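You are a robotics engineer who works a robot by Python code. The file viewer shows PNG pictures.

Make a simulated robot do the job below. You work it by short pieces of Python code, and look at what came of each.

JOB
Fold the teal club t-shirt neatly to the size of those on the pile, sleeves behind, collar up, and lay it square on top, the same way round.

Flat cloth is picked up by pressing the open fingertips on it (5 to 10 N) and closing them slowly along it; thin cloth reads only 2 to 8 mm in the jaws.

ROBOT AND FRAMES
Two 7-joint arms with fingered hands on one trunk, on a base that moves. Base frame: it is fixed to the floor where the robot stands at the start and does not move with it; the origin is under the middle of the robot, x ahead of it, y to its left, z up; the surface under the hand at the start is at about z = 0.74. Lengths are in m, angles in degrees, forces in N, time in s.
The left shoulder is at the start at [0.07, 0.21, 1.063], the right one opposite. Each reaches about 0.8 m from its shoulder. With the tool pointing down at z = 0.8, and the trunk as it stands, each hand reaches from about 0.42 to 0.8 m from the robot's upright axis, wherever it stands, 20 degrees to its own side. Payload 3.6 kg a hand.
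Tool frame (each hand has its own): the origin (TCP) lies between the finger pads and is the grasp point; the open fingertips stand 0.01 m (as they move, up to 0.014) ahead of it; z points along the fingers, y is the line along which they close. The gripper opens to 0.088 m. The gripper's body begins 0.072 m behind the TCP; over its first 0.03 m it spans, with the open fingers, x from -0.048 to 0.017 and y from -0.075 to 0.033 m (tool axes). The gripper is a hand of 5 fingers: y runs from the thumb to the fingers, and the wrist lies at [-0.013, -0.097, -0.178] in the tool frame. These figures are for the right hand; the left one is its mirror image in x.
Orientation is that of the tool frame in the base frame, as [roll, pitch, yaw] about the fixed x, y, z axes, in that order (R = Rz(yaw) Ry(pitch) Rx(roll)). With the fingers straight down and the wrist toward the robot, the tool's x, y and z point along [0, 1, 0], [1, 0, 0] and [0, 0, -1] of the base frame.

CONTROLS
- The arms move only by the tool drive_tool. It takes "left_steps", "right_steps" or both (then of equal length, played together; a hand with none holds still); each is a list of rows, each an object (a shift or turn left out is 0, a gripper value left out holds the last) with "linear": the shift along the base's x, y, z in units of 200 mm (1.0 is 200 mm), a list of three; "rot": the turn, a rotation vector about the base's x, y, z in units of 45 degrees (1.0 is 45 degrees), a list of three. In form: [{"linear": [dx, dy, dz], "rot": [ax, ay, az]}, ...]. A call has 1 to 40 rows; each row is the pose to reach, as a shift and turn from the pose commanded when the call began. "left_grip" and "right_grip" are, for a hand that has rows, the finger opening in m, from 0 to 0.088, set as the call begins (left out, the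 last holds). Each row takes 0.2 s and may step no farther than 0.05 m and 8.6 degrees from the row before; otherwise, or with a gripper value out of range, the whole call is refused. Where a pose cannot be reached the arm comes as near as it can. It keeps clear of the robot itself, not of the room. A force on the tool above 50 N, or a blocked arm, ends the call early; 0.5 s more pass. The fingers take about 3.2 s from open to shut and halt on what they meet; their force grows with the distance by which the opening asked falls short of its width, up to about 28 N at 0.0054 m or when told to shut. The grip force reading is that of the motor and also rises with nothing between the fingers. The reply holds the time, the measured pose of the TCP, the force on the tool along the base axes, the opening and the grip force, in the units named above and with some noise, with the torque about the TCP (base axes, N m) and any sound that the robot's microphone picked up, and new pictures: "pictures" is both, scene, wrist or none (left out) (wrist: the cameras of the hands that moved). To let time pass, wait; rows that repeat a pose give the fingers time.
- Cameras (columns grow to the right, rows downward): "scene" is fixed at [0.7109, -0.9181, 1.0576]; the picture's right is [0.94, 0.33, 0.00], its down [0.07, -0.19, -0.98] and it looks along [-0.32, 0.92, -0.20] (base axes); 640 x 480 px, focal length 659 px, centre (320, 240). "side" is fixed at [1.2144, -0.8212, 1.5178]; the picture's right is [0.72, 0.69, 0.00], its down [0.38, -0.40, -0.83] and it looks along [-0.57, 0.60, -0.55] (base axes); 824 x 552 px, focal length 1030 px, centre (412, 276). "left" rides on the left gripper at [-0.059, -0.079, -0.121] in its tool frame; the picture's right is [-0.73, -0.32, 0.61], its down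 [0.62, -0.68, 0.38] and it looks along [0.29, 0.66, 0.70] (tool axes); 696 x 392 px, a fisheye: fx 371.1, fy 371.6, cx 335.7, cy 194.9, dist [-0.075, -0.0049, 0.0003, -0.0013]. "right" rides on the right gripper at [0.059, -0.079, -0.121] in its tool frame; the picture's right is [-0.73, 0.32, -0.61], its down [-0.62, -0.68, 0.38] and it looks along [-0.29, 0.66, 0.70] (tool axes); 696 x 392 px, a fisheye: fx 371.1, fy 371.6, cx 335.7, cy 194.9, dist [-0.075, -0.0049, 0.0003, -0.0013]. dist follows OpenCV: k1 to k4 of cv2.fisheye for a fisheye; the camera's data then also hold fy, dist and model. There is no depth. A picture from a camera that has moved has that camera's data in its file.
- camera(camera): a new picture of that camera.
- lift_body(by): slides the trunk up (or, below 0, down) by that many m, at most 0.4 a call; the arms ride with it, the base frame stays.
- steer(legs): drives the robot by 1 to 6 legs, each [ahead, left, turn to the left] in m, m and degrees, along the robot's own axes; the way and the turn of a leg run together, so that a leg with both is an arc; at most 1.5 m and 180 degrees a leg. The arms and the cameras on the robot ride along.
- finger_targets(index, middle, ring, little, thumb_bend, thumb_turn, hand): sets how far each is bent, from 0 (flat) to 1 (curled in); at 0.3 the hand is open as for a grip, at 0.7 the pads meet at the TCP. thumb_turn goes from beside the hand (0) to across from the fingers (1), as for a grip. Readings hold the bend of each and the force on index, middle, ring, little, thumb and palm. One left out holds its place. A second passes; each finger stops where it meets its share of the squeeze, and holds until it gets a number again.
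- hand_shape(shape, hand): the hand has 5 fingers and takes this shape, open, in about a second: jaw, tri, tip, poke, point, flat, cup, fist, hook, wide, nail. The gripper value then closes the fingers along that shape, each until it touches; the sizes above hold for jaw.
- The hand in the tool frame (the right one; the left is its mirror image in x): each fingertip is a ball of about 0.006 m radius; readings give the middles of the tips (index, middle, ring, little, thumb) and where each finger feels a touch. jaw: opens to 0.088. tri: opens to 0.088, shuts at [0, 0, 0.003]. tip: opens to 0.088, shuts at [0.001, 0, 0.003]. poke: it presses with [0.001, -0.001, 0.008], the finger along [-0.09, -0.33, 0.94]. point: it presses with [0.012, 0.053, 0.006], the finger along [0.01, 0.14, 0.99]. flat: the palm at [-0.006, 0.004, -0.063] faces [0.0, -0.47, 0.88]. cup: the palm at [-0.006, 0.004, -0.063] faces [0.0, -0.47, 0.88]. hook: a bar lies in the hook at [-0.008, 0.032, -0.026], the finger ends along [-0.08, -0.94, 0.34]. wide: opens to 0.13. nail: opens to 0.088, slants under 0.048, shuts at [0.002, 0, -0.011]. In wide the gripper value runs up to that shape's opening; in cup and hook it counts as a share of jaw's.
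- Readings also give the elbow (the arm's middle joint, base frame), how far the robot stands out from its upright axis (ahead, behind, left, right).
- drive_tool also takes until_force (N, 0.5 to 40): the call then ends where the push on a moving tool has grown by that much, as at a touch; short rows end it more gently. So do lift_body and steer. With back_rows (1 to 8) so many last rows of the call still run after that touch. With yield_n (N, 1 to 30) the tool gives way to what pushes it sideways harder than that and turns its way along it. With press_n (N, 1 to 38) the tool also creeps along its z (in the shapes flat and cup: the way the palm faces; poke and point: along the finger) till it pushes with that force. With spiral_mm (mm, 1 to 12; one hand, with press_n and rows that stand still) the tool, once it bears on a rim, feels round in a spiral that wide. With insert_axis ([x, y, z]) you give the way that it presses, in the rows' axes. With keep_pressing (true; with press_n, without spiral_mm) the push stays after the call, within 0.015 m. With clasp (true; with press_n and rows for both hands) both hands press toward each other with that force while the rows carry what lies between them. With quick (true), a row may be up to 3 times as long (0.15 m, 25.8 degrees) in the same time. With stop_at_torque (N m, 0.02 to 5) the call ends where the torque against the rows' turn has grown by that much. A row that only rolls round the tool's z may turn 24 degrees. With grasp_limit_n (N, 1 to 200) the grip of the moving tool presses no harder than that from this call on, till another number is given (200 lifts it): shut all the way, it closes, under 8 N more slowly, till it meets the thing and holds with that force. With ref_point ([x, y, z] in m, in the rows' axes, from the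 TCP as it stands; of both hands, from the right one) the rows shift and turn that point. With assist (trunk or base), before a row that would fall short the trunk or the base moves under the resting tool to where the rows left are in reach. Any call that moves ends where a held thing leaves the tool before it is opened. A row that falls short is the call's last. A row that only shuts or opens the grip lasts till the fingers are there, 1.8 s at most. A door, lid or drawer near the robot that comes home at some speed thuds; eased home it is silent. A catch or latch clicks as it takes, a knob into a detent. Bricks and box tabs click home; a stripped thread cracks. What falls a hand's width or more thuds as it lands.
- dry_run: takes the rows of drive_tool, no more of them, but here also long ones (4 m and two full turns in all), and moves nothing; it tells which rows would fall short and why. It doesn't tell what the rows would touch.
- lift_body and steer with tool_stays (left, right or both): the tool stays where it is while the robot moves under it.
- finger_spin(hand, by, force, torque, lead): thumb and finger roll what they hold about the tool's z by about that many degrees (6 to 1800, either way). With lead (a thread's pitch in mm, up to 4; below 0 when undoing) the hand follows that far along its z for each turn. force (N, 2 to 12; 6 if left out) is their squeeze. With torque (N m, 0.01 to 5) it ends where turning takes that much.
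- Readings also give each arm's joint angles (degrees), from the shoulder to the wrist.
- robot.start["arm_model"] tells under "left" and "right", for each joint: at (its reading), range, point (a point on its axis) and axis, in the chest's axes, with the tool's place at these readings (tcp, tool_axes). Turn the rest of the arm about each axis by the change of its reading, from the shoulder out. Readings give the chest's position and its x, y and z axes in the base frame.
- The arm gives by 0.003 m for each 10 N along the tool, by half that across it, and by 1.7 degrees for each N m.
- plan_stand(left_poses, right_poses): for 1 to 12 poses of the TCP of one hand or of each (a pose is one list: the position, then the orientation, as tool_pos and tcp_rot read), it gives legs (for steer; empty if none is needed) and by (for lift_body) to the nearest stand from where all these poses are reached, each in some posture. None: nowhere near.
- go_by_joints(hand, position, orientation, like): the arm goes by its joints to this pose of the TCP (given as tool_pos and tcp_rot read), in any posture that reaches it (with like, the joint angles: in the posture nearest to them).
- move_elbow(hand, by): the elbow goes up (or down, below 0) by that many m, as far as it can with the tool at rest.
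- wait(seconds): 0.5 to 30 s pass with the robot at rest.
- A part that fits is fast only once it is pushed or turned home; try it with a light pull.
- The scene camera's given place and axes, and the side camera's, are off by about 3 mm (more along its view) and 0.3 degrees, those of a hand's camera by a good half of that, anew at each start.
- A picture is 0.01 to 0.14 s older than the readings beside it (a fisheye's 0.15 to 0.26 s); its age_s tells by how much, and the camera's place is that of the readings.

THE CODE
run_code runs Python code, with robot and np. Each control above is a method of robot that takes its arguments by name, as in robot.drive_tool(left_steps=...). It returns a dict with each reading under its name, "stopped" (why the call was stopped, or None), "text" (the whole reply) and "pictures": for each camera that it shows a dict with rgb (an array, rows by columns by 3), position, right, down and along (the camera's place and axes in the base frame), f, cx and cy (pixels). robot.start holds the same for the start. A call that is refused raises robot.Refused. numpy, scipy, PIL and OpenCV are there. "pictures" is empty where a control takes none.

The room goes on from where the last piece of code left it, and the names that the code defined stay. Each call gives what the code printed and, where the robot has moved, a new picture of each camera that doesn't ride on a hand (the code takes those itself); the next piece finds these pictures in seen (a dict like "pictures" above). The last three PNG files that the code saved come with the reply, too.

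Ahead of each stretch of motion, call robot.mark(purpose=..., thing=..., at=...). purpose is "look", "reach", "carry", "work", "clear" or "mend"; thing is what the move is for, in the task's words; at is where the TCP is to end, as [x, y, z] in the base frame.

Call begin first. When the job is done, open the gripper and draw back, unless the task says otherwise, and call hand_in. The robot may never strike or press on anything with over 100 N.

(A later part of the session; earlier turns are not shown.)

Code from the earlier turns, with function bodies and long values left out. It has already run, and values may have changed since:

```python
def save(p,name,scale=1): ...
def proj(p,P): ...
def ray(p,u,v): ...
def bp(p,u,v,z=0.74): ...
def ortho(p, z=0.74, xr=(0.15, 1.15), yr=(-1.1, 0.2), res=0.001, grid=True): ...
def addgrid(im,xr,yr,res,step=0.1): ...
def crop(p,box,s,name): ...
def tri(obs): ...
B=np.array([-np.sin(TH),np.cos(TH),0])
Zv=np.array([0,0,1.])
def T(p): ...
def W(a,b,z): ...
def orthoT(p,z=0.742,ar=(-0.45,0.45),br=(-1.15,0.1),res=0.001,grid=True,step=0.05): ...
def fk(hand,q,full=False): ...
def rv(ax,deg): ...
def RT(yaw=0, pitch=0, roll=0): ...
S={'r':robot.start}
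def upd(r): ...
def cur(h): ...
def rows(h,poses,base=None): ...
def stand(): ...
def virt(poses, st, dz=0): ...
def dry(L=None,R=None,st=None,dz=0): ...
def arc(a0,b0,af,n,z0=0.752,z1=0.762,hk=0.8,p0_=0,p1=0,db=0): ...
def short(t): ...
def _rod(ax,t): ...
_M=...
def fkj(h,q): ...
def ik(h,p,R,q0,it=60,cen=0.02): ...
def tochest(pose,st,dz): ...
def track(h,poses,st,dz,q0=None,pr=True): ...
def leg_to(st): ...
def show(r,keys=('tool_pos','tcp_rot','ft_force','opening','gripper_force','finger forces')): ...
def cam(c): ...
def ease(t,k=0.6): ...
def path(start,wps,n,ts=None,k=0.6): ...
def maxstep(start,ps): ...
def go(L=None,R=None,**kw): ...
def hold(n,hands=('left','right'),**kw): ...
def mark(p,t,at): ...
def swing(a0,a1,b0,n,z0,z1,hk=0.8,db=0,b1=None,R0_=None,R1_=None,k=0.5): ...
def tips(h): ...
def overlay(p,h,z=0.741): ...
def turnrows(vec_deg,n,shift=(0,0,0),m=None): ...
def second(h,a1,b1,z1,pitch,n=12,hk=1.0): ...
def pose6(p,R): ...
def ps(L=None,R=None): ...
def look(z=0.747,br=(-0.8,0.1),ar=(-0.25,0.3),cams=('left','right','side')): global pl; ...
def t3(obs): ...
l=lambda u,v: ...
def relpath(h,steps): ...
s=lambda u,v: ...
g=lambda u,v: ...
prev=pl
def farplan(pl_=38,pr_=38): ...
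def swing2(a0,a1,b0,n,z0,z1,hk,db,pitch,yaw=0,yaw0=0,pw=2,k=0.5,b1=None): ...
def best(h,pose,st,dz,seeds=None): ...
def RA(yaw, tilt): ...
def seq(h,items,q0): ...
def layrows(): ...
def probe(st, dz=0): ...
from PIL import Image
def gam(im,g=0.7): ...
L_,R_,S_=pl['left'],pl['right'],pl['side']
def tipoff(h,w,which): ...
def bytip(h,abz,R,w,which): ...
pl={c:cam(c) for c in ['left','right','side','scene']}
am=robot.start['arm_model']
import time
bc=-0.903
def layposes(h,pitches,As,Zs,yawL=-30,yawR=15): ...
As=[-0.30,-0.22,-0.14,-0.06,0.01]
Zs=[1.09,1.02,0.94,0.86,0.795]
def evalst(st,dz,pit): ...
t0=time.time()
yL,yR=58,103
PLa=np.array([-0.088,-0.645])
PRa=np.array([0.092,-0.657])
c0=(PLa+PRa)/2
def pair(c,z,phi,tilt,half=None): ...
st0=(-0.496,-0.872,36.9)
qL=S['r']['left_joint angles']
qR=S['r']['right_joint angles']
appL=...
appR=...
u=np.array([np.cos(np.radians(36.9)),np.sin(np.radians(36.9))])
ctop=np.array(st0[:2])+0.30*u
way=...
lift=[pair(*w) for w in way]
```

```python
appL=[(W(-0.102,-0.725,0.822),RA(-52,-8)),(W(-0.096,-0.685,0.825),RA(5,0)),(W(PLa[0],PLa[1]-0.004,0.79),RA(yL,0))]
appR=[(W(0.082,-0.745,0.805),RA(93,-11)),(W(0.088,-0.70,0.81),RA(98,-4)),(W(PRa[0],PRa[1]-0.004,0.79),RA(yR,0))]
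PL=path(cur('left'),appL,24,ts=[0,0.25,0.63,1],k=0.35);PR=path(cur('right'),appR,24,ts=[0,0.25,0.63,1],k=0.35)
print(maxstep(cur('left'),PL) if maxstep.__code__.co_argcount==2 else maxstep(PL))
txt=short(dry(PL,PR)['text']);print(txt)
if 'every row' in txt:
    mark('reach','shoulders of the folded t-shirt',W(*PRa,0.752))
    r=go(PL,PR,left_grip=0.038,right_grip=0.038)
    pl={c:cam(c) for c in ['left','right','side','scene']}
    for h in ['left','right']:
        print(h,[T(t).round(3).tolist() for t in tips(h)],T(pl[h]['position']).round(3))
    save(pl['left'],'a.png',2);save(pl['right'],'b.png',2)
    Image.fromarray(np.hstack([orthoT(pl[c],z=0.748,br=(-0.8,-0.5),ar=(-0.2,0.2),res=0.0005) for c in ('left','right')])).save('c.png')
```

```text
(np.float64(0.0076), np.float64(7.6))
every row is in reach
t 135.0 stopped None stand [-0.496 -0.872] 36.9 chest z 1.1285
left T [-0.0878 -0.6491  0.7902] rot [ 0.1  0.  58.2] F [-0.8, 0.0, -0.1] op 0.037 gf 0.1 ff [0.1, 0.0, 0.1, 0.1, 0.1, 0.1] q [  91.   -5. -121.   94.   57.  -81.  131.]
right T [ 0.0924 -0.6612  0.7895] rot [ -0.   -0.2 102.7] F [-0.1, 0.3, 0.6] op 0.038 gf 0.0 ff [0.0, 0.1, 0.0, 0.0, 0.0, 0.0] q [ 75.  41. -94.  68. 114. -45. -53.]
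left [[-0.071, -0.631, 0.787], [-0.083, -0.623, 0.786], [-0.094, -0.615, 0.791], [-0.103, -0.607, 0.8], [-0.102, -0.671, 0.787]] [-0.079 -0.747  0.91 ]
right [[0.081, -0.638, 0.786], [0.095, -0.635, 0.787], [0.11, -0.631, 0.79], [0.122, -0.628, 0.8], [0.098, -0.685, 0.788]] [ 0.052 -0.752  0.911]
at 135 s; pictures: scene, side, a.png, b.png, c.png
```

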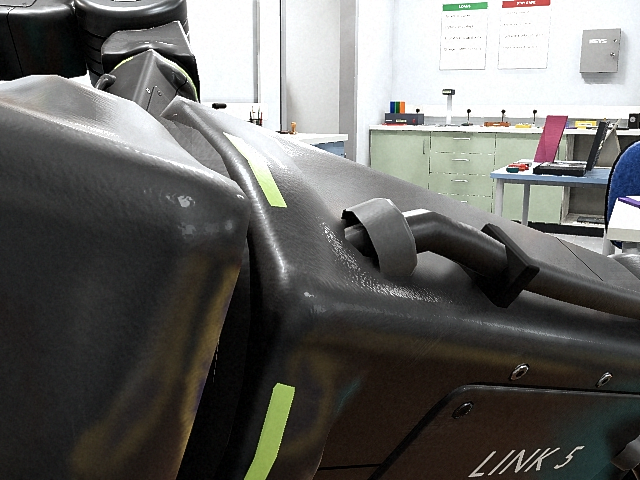

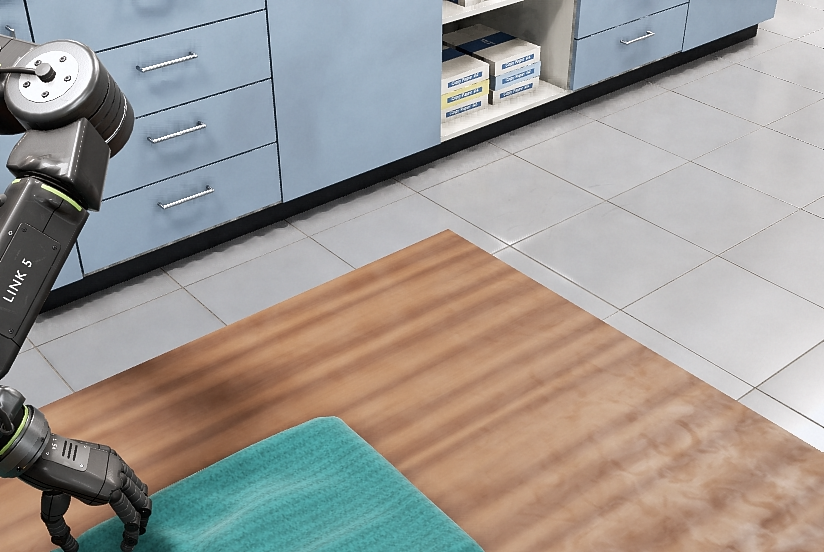

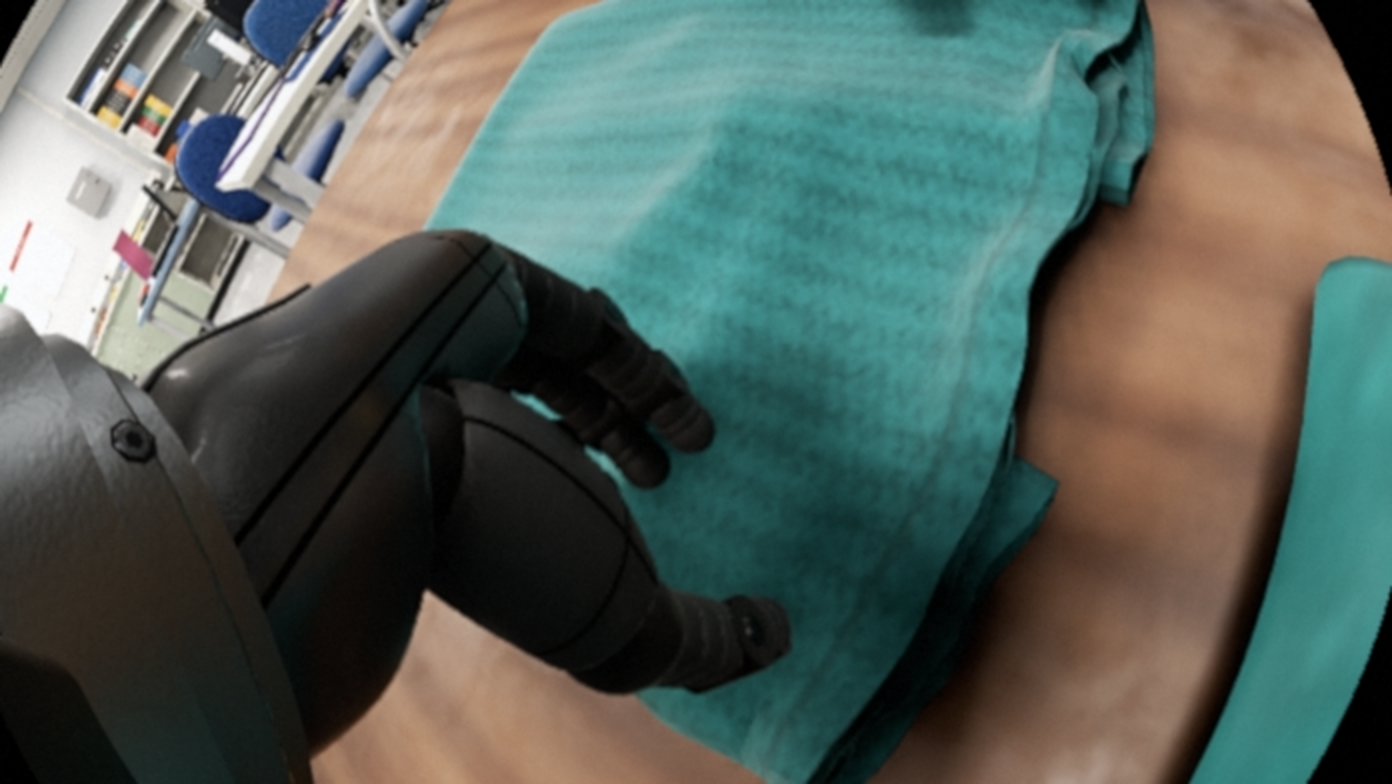

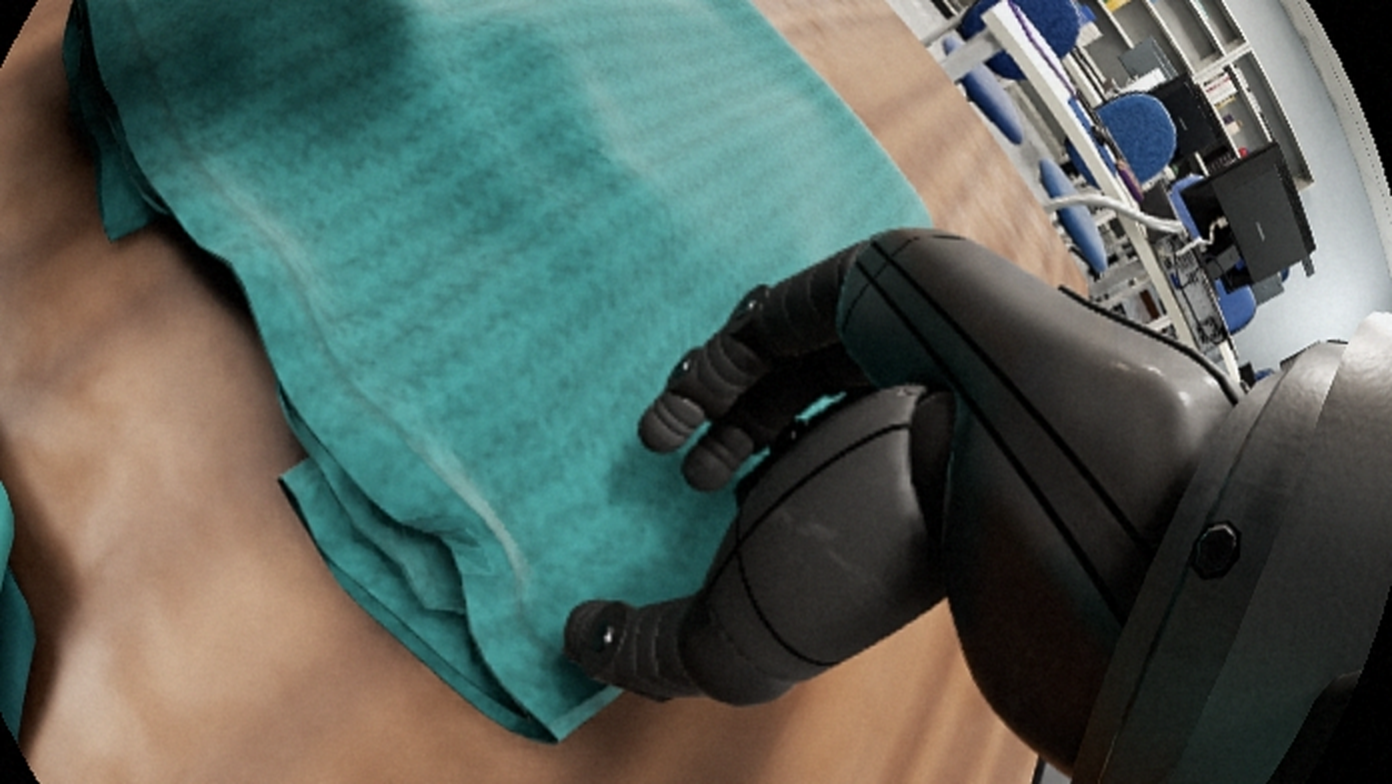

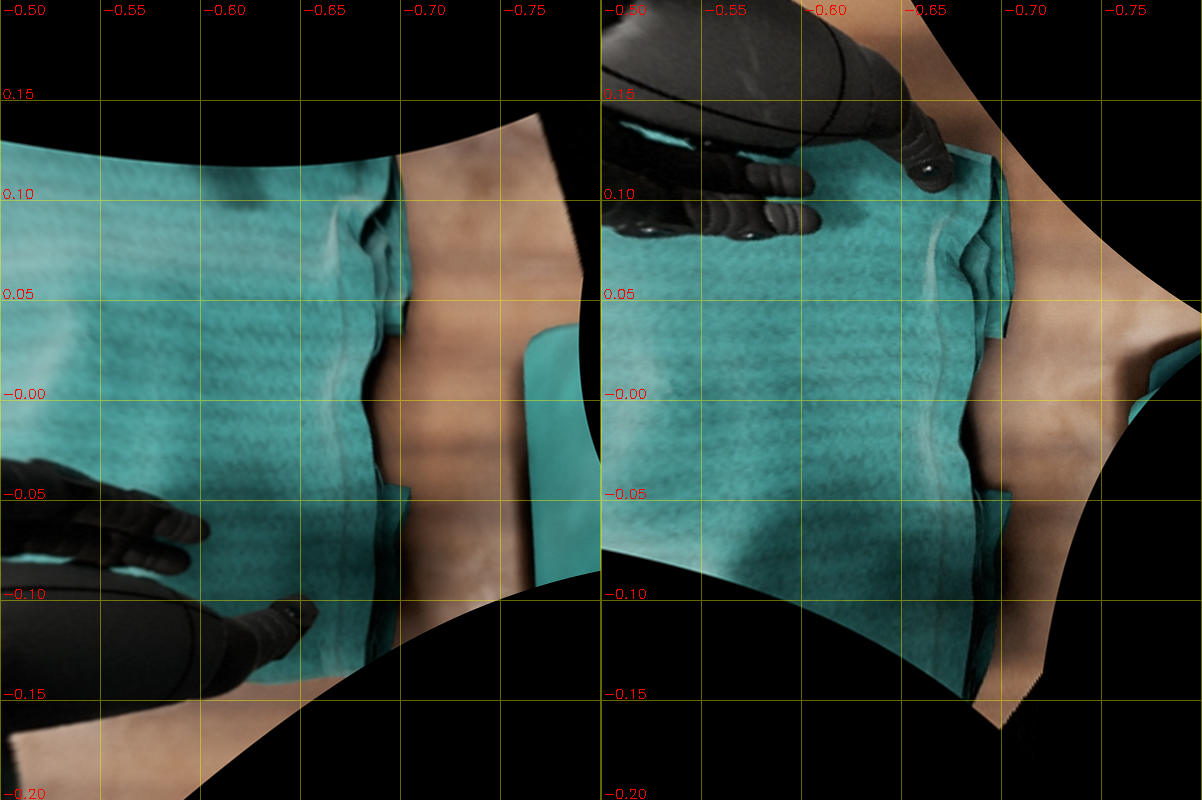

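```python
found=[]
for k,v in list(globals().items()):
    if isinstance(v,dict):
        if 'rgb' in v and 'position' in v: found.append((k,v))
        else:
            for k2,v2 in v.items():
                if isinstance(v2,dict) and 'rgb' in v2 and 'position' in v2: found.append((f'{k}[{k2}]',v2))
    elif isinstance(v,list):
        for i,v2 in enumerate(v[:50]):
            if isinstance(v2,dict) and 'rgb' in v2: found.append((f'{k}[{i}]',v2))
for n,p in found:
    if p['rgb'].shape[0]==392: print(n,T(p['position']).round(3))
```

```text
pics[left] [-0.207 -0.139  1.186]
pics[right] [-0.359 -0.511  1.112]
p [ 0.018 -0.765  0.852]
p0[left] [-0.207 -0.139  1.186]
p0[right] [-0.359 -0.511  1.112]
p1[left] [-0.158 -0.195  1.256]
p1[right] [-0.351 -0.547  1.182]
p2[left] [-0.298 -0.09   0.907]
p2[right] [-0.411 -0.456  0.908]
p3[left] [-0.221 -0.091  0.932]
p3[right] [-0.22  -0.469  1.018]
pl[left] [-0.079 -0.747  0.91 ]
pl[right] [ 0.052 -0.752  0.911]
p4[left] [-0.043 -0.091  0.903]
p4[right] [ 0.057 -0.46   0.907]
pa[left] [-0.182  0.016  0.874]
pa[right] [ 0.015 -0.117  0.876]
prev[left] [-0.1   -0.087  0.931]
prev[right] [ 0.    -0.429  0.938]
p5 [-0.183  0.04   0.995]
p6_ [-0.182 -0.425  1.082]
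L_ [-0.182 -0.664  0.92 ]
R_ [ 0.018 -0.765  0.852]
plh[left] [-0.169 -0.637  0.874]
plh[right] [ 0.02  -0.807  0.917]
at 135 s; pictures: none, as the robot has not moved
```

```python
ims=[orthoT(p,z=z,br=(-0.78,-0.53),ar=(-0.2,0.2),res=0.0005,step=0.025) for p,z in ((prev['right'],0.744),(R_,0.744),(L_,0.744))]
Image.fromarray(np.hstack(ims)).save('a.png')
Image.fromarray(gam(pl['left']['rgb'],0.55)[200:392,380:560]).resize((1080,1152),Image.LANCZOS).save('b.png')
Image.fromarray(gam(pl['right']['rgb'],0.8)[200:392,120:330]).resize((1260,1152),Image.LANCZOS).save('c.png')
```

```text
at 135 s; pictures: a.png, b.png, c.png
```

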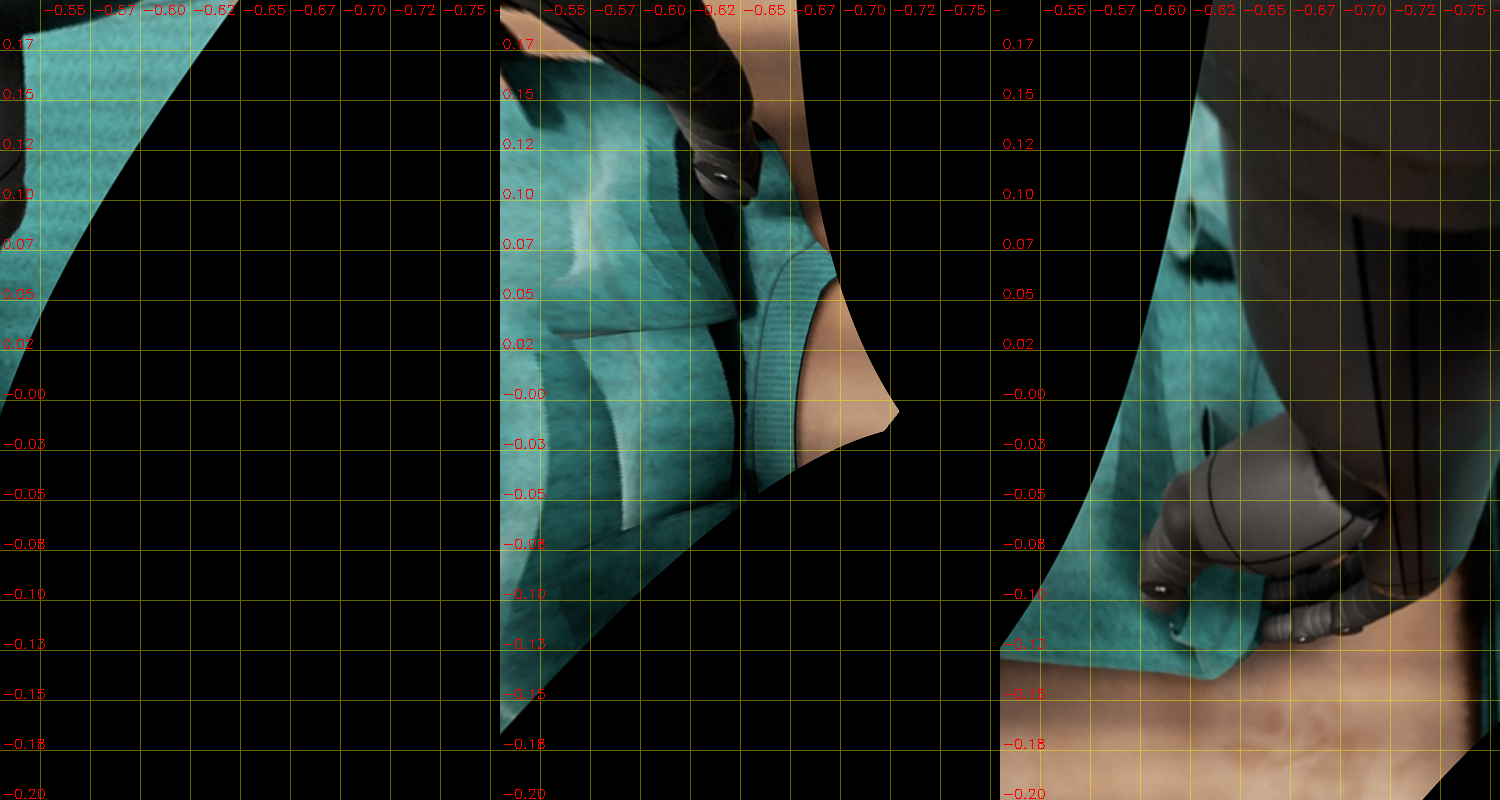

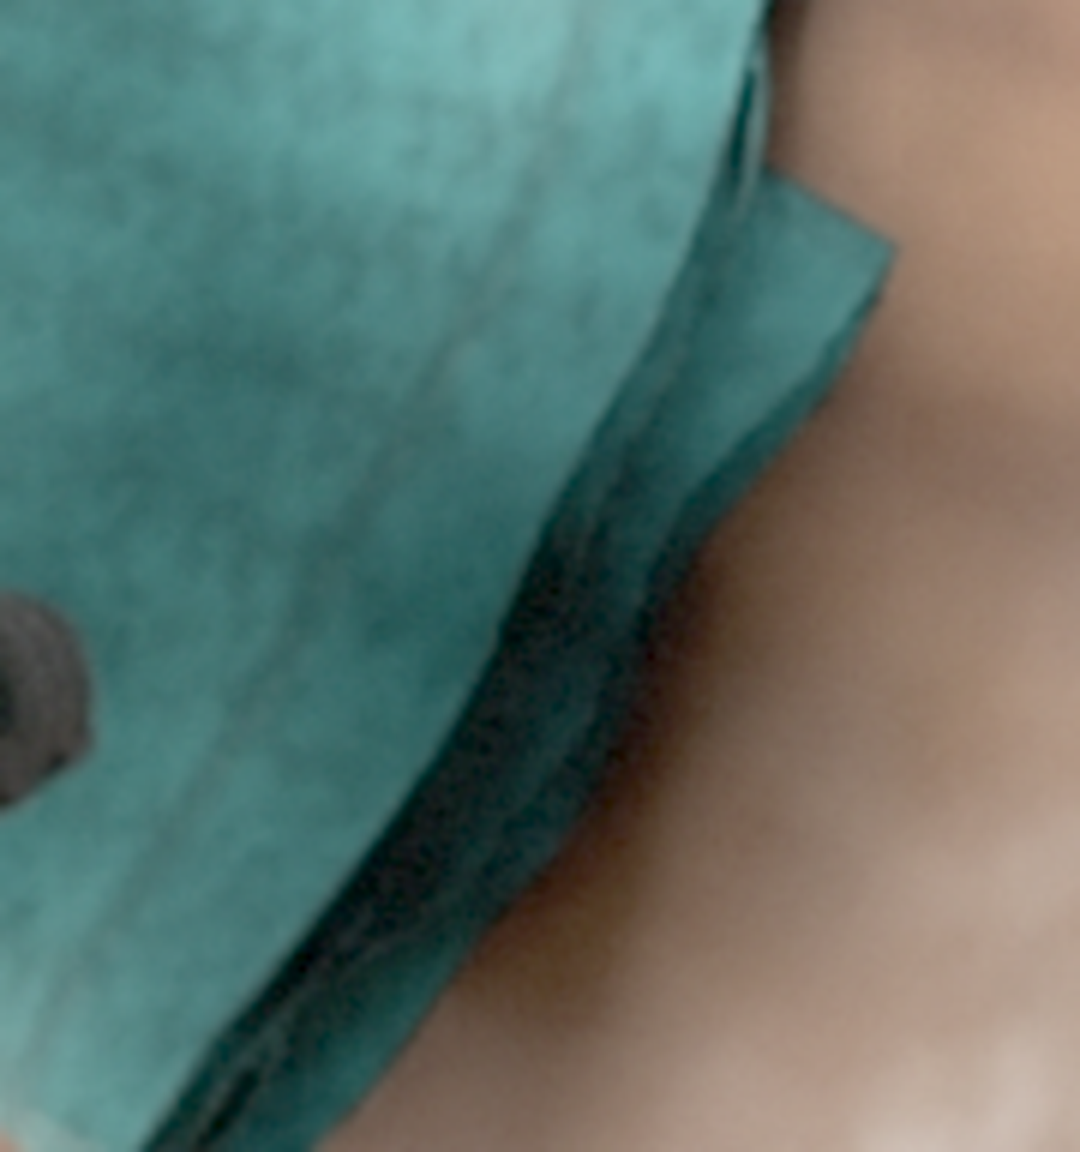

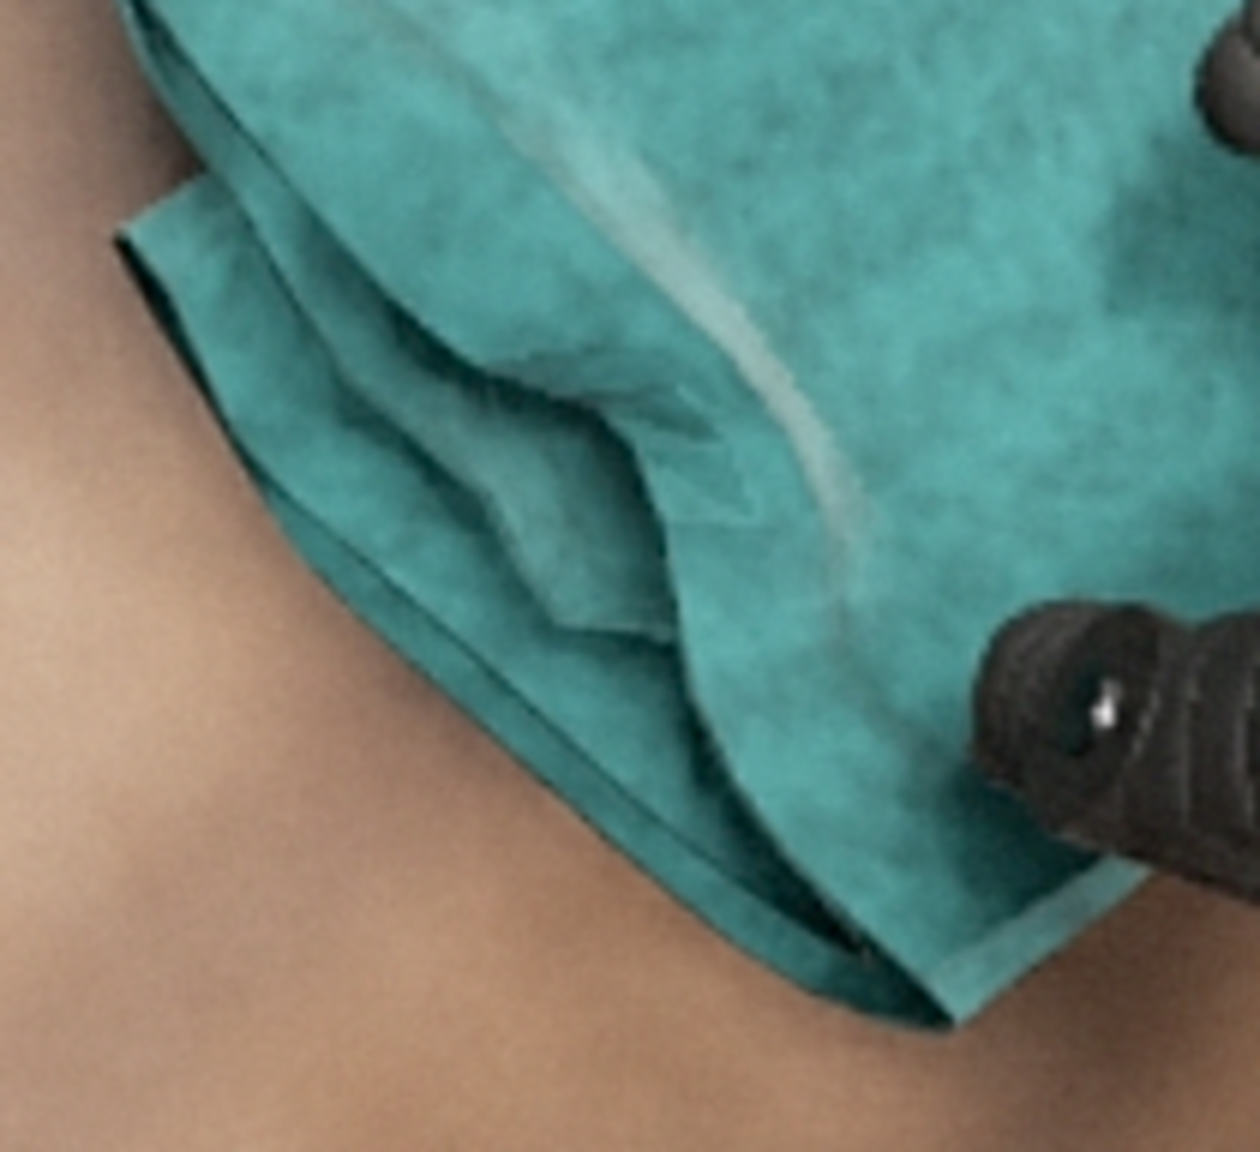

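```python
yL,yR=54,103
PLa=np.array([-0.093,-0.641]);PRa=np.array([0.089,-0.649]);c0=(PLa+PRa)/2
PL=path(cur('left'),[(W(*PLa,0.775),RT(yL,0.3)),(W(*PLa,0.760),RT(yL,0.3))],6,ts=[0,0.55,1]);PR=path(cur('right'),[(W(*PRa,0.775),RT(yR,0.3)),(W(*PRa,0.760),RT(yR,0.3))],6,ts=[0,0.55,1])
txt=short(dry(PL+[(W(*PLa,0.748),RT(yL,0.3))],PR+[(W(*PRa,0.748),RT(yR,0.3))])['text']);print(txt)
if 'every row' in txt:
    r=go(PL,PR)
    r=hold(7,press_n=8)
    pl={c:cam(c) for c in ['left','right','side','scene']}
    for h in ['left','right']:
        print(h,[T(t).round(3).tolist() for t in tips(h)])
    save(pl['left'],'a.png',2);save(pl['right'],'b.png',2)
```

```text
every row is in reach
t 136.8 stopped None stand [-0.496 -0.872] 36.9 chest z 1.1278
left T [-0.0931 -0.6409  0.7604] rot [ 0.2 -0.5 53.7] F [-0.9, 0.3, 1.2] op 0.037 gf 0.1 ff [0.1, 0.1, 0.1, 0.0, 0.1, 0.0] q [  85.   -2. -121.   94.   48.  -80.  128.]
right T [ 0.089  -0.6486  0.7608] rot [  0.1  -0.2 103.2] F [-0.2, -0.1, 1.3] op 0.038 gf 0.0 ff [0.0, 0.0, 0.0, 0.0, 0.0, 0.0] q [ 72.  37. -94.  63. 116. -44. -57.]
t 138.9 stopped None stand [-0.496 -0.872] 36.9 chest z 1.1279
left T [-0.0937 -0.6408  0.7569] rot [ 0.3 -0.8 53.6] F [0.5, 0.2, 6.3] op 0.0366 gf 0.0 ff [0.0, 0.0, 0.0, 0.1, 0.1, 0.0] q [  85.   -2. -121.   93.   48.  -80.  128.]
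right T [ 0.0892 -0.649   0.7569] rot [  0.2  -0.6 103.1] F [-0.7, 0.4, 7.3] op 0.0383 gf 0.0 ff [0.0, 0.1, 0.0, 0.0, 0.0, 0.0] q [ 71.  36. -93.  62. 116. -44. -58.]
left [[-0.075, -0.623, 0.753], [-0.086, -0.615, 0.754], [-0.097, -0.606, 0.757], [-0.106, -0.597, 0.767], [-0.109, -0.661, 0.754]]
right [[0.078, -0.626, 0.754], [0.092, -0.623, 0.755], [0.106, -0.619, 0.758], [0.118, -0.615, 0.767], [0.095, -0.674, 0.754]]
at 139 s; pictures: scene, side, a.png, b.png
```

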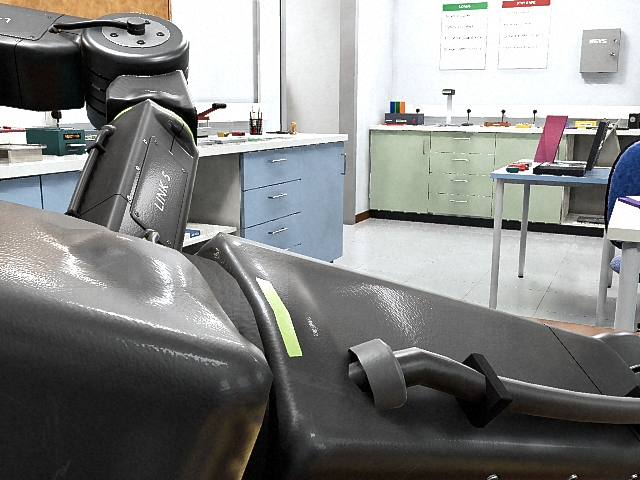

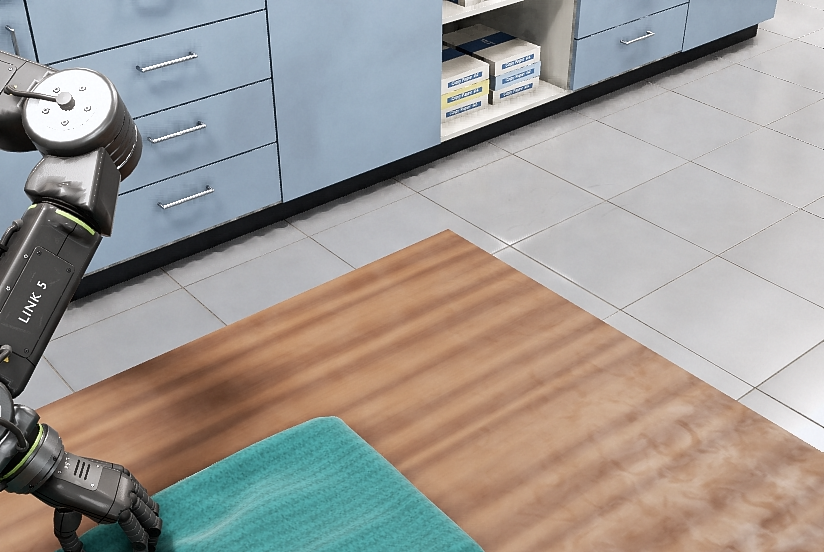

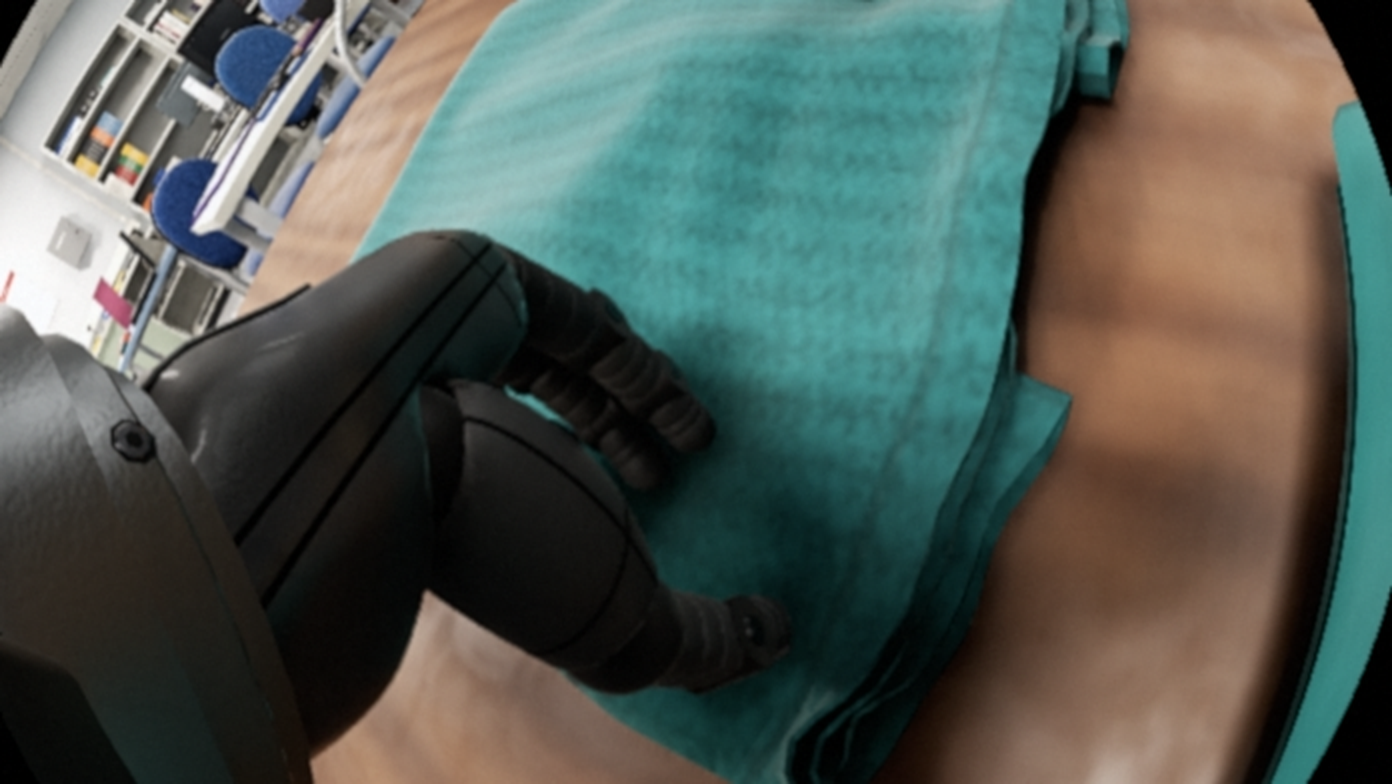

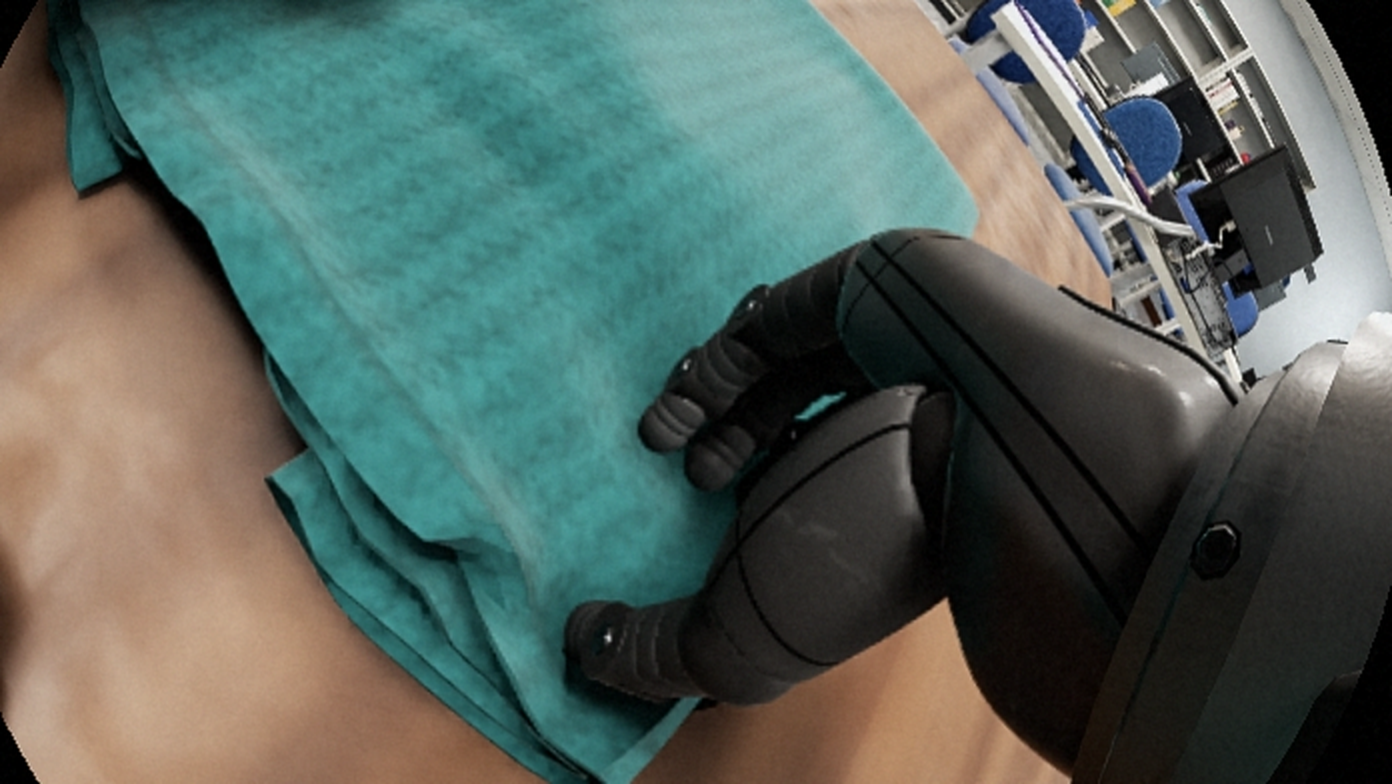

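```python
sh=0.009
fr=[min(1,(i+1)/7) for i in range(10)]
dL=np.array([np.cos(np.radians(yL)),np.sin(np.radians(yL))]);dR=np.array([np.cos(np.radians(yR)),np.sin(np.radians(yR))])
mark('work','shoulders of the folded t-shirt',W(*(PRa+sh*dR),0.757))
r=go(relpath('left',[(*(dL*sh*f),0) for f in fr]),relpath('right',[(*(dR*sh*f),0) for f in fr]),left_grip=0.0,right_grip=0.0,press_n=8,grasp_limit_n=28)
pl={c:cam(c) for c in ['left','right','side','scene']}
for h in ['left','right']:
    print(h,[T(t).round(3).tolist() for t in tips(h)])
save(pl['left'],'a.png',2);save(pl['right'],'b.png',2)
```

```text
t 141.6 stopped None stand [-0.496 -0.872] 36.9 chest z 1.1278
left T [-0.0882 -0.6341  0.7558] rot [ 0.2 -0.6 53.6] F [-0.4, -1.3, 6.7] op 0.0 gf 27.6 ff [0.0, 0.2, 0.1, 0.0, 0.1, 0.1] q [  85.   -1. -121.   92.   48.  -79.  126.]
right T [ 0.0866 -0.64    0.7575] rot [  0.2  -0.5 103.2] F [1.1, 0.7, 8.8] op 0.0 gf 27.9 ff [0.0, 0.0, 0.1, 0.0, 0.1, 0.0] q [ 71.  35. -93.  61. 115. -44. -57.]
left [[-0.086, -0.64, 0.754], [-0.09, -0.622, 0.754], [-0.107, -0.622, 0.755], [-0.116, -0.613, 0.766], [-0.09, -0.634, 0.753]]
right [[0.081, -0.635, 0.754], [0.092, -0.632, 0.753], [0.109, -0.634, 0.757], [0.121, -0.63, 0.768], [0.086, -0.647, 0.754]]
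at 142 s; pictures: scene, side, a.png, b.png
```

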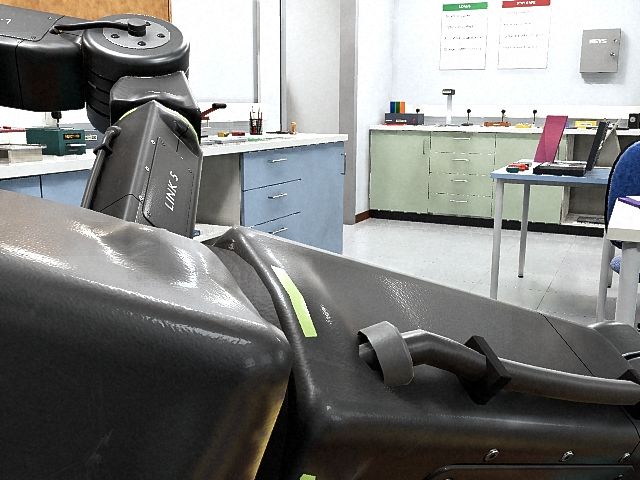

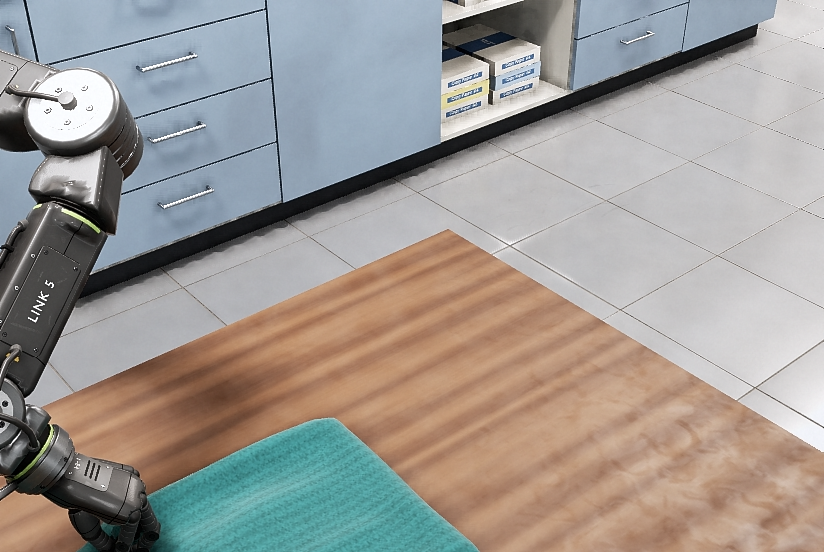

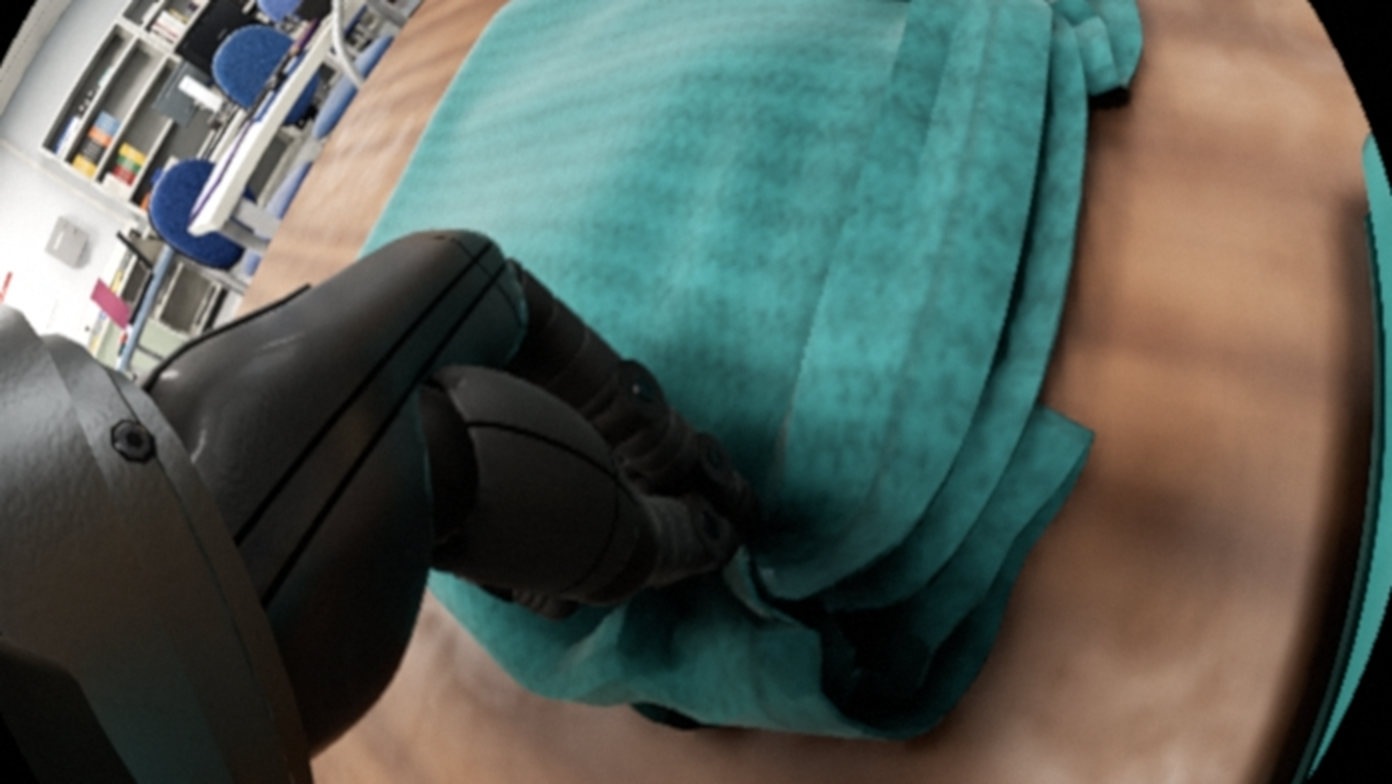

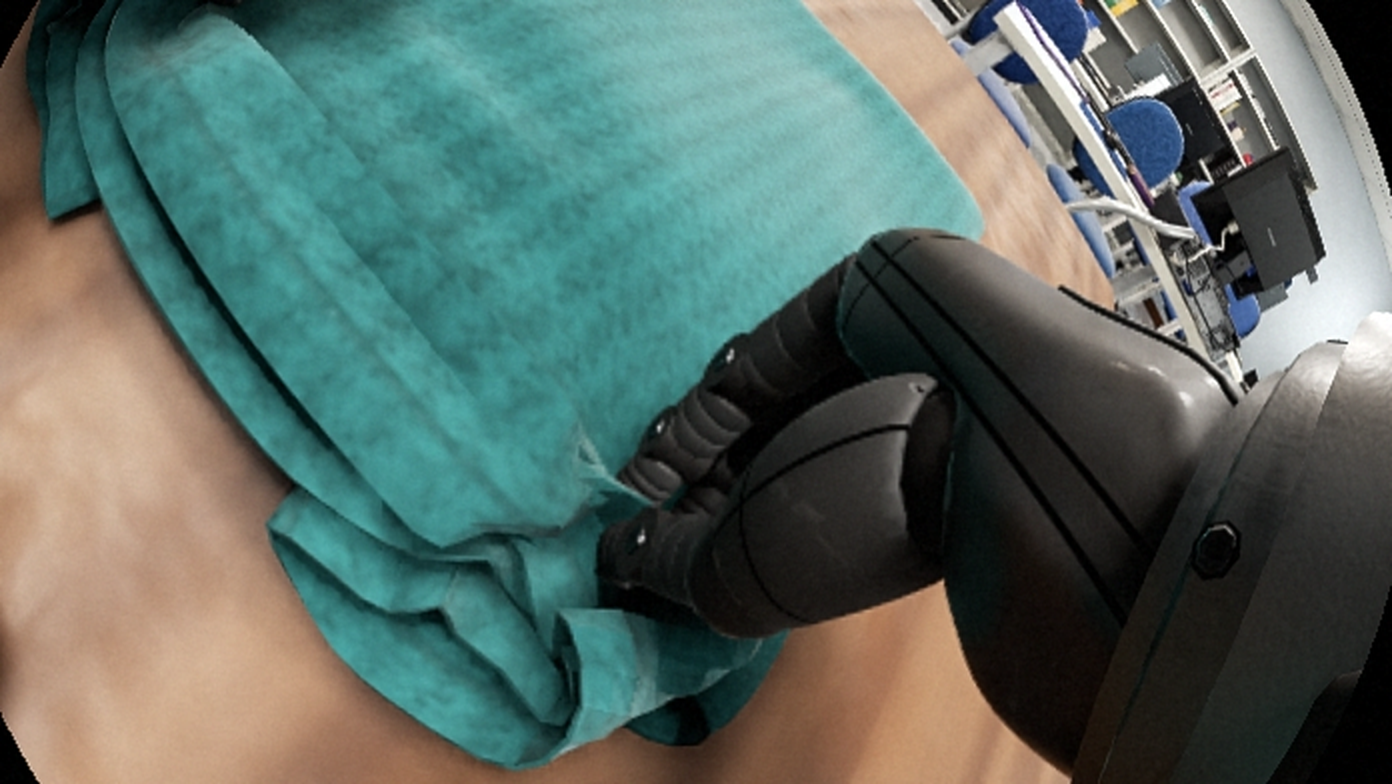

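```python
plp=dict(pl)
mark('carry','folded t-shirt',W(0.087,-0.64,0.793))
st=[(0,0,0.035*f) for f in (0.12,0.35,0.62,0.87,1)]
r=go(relpath('left',st),relpath('right',st))
pl={c:cam(c) for c in ['left','right','side','scene']}
save(pl['left'],'a.png',2);save(pl['right'],'b.png',2)
```

```text
t 143.3 stopped None stand [-0.496 -0.872] 36.9 chest z 1.1289
left T [-0.0881 -0.6334  0.7887] rot [ 0.2 -0.5 53.6] F [-0.4, -0.2, -0.5] op 0.0 gf 28.1 ff [0.0, 0.0, 0.1, 0.0, 0.0, 0.1] q [  91.   -1. -121.   96.   53.  -78.  127.]
right T [ 0.0869 -0.6406  0.7884] rot [  0.1  -0.2 103.2] F [0.4, 0.6, -0.8] op 0.0 gf 28.4 ff [0.1, 0.1, 0.0, 0.0, 0.0, 0.1] q [ 74.  37. -94.  66. 114. -46. -53.]
at 143 s; pictures: scene, side, a.png, b.png
```

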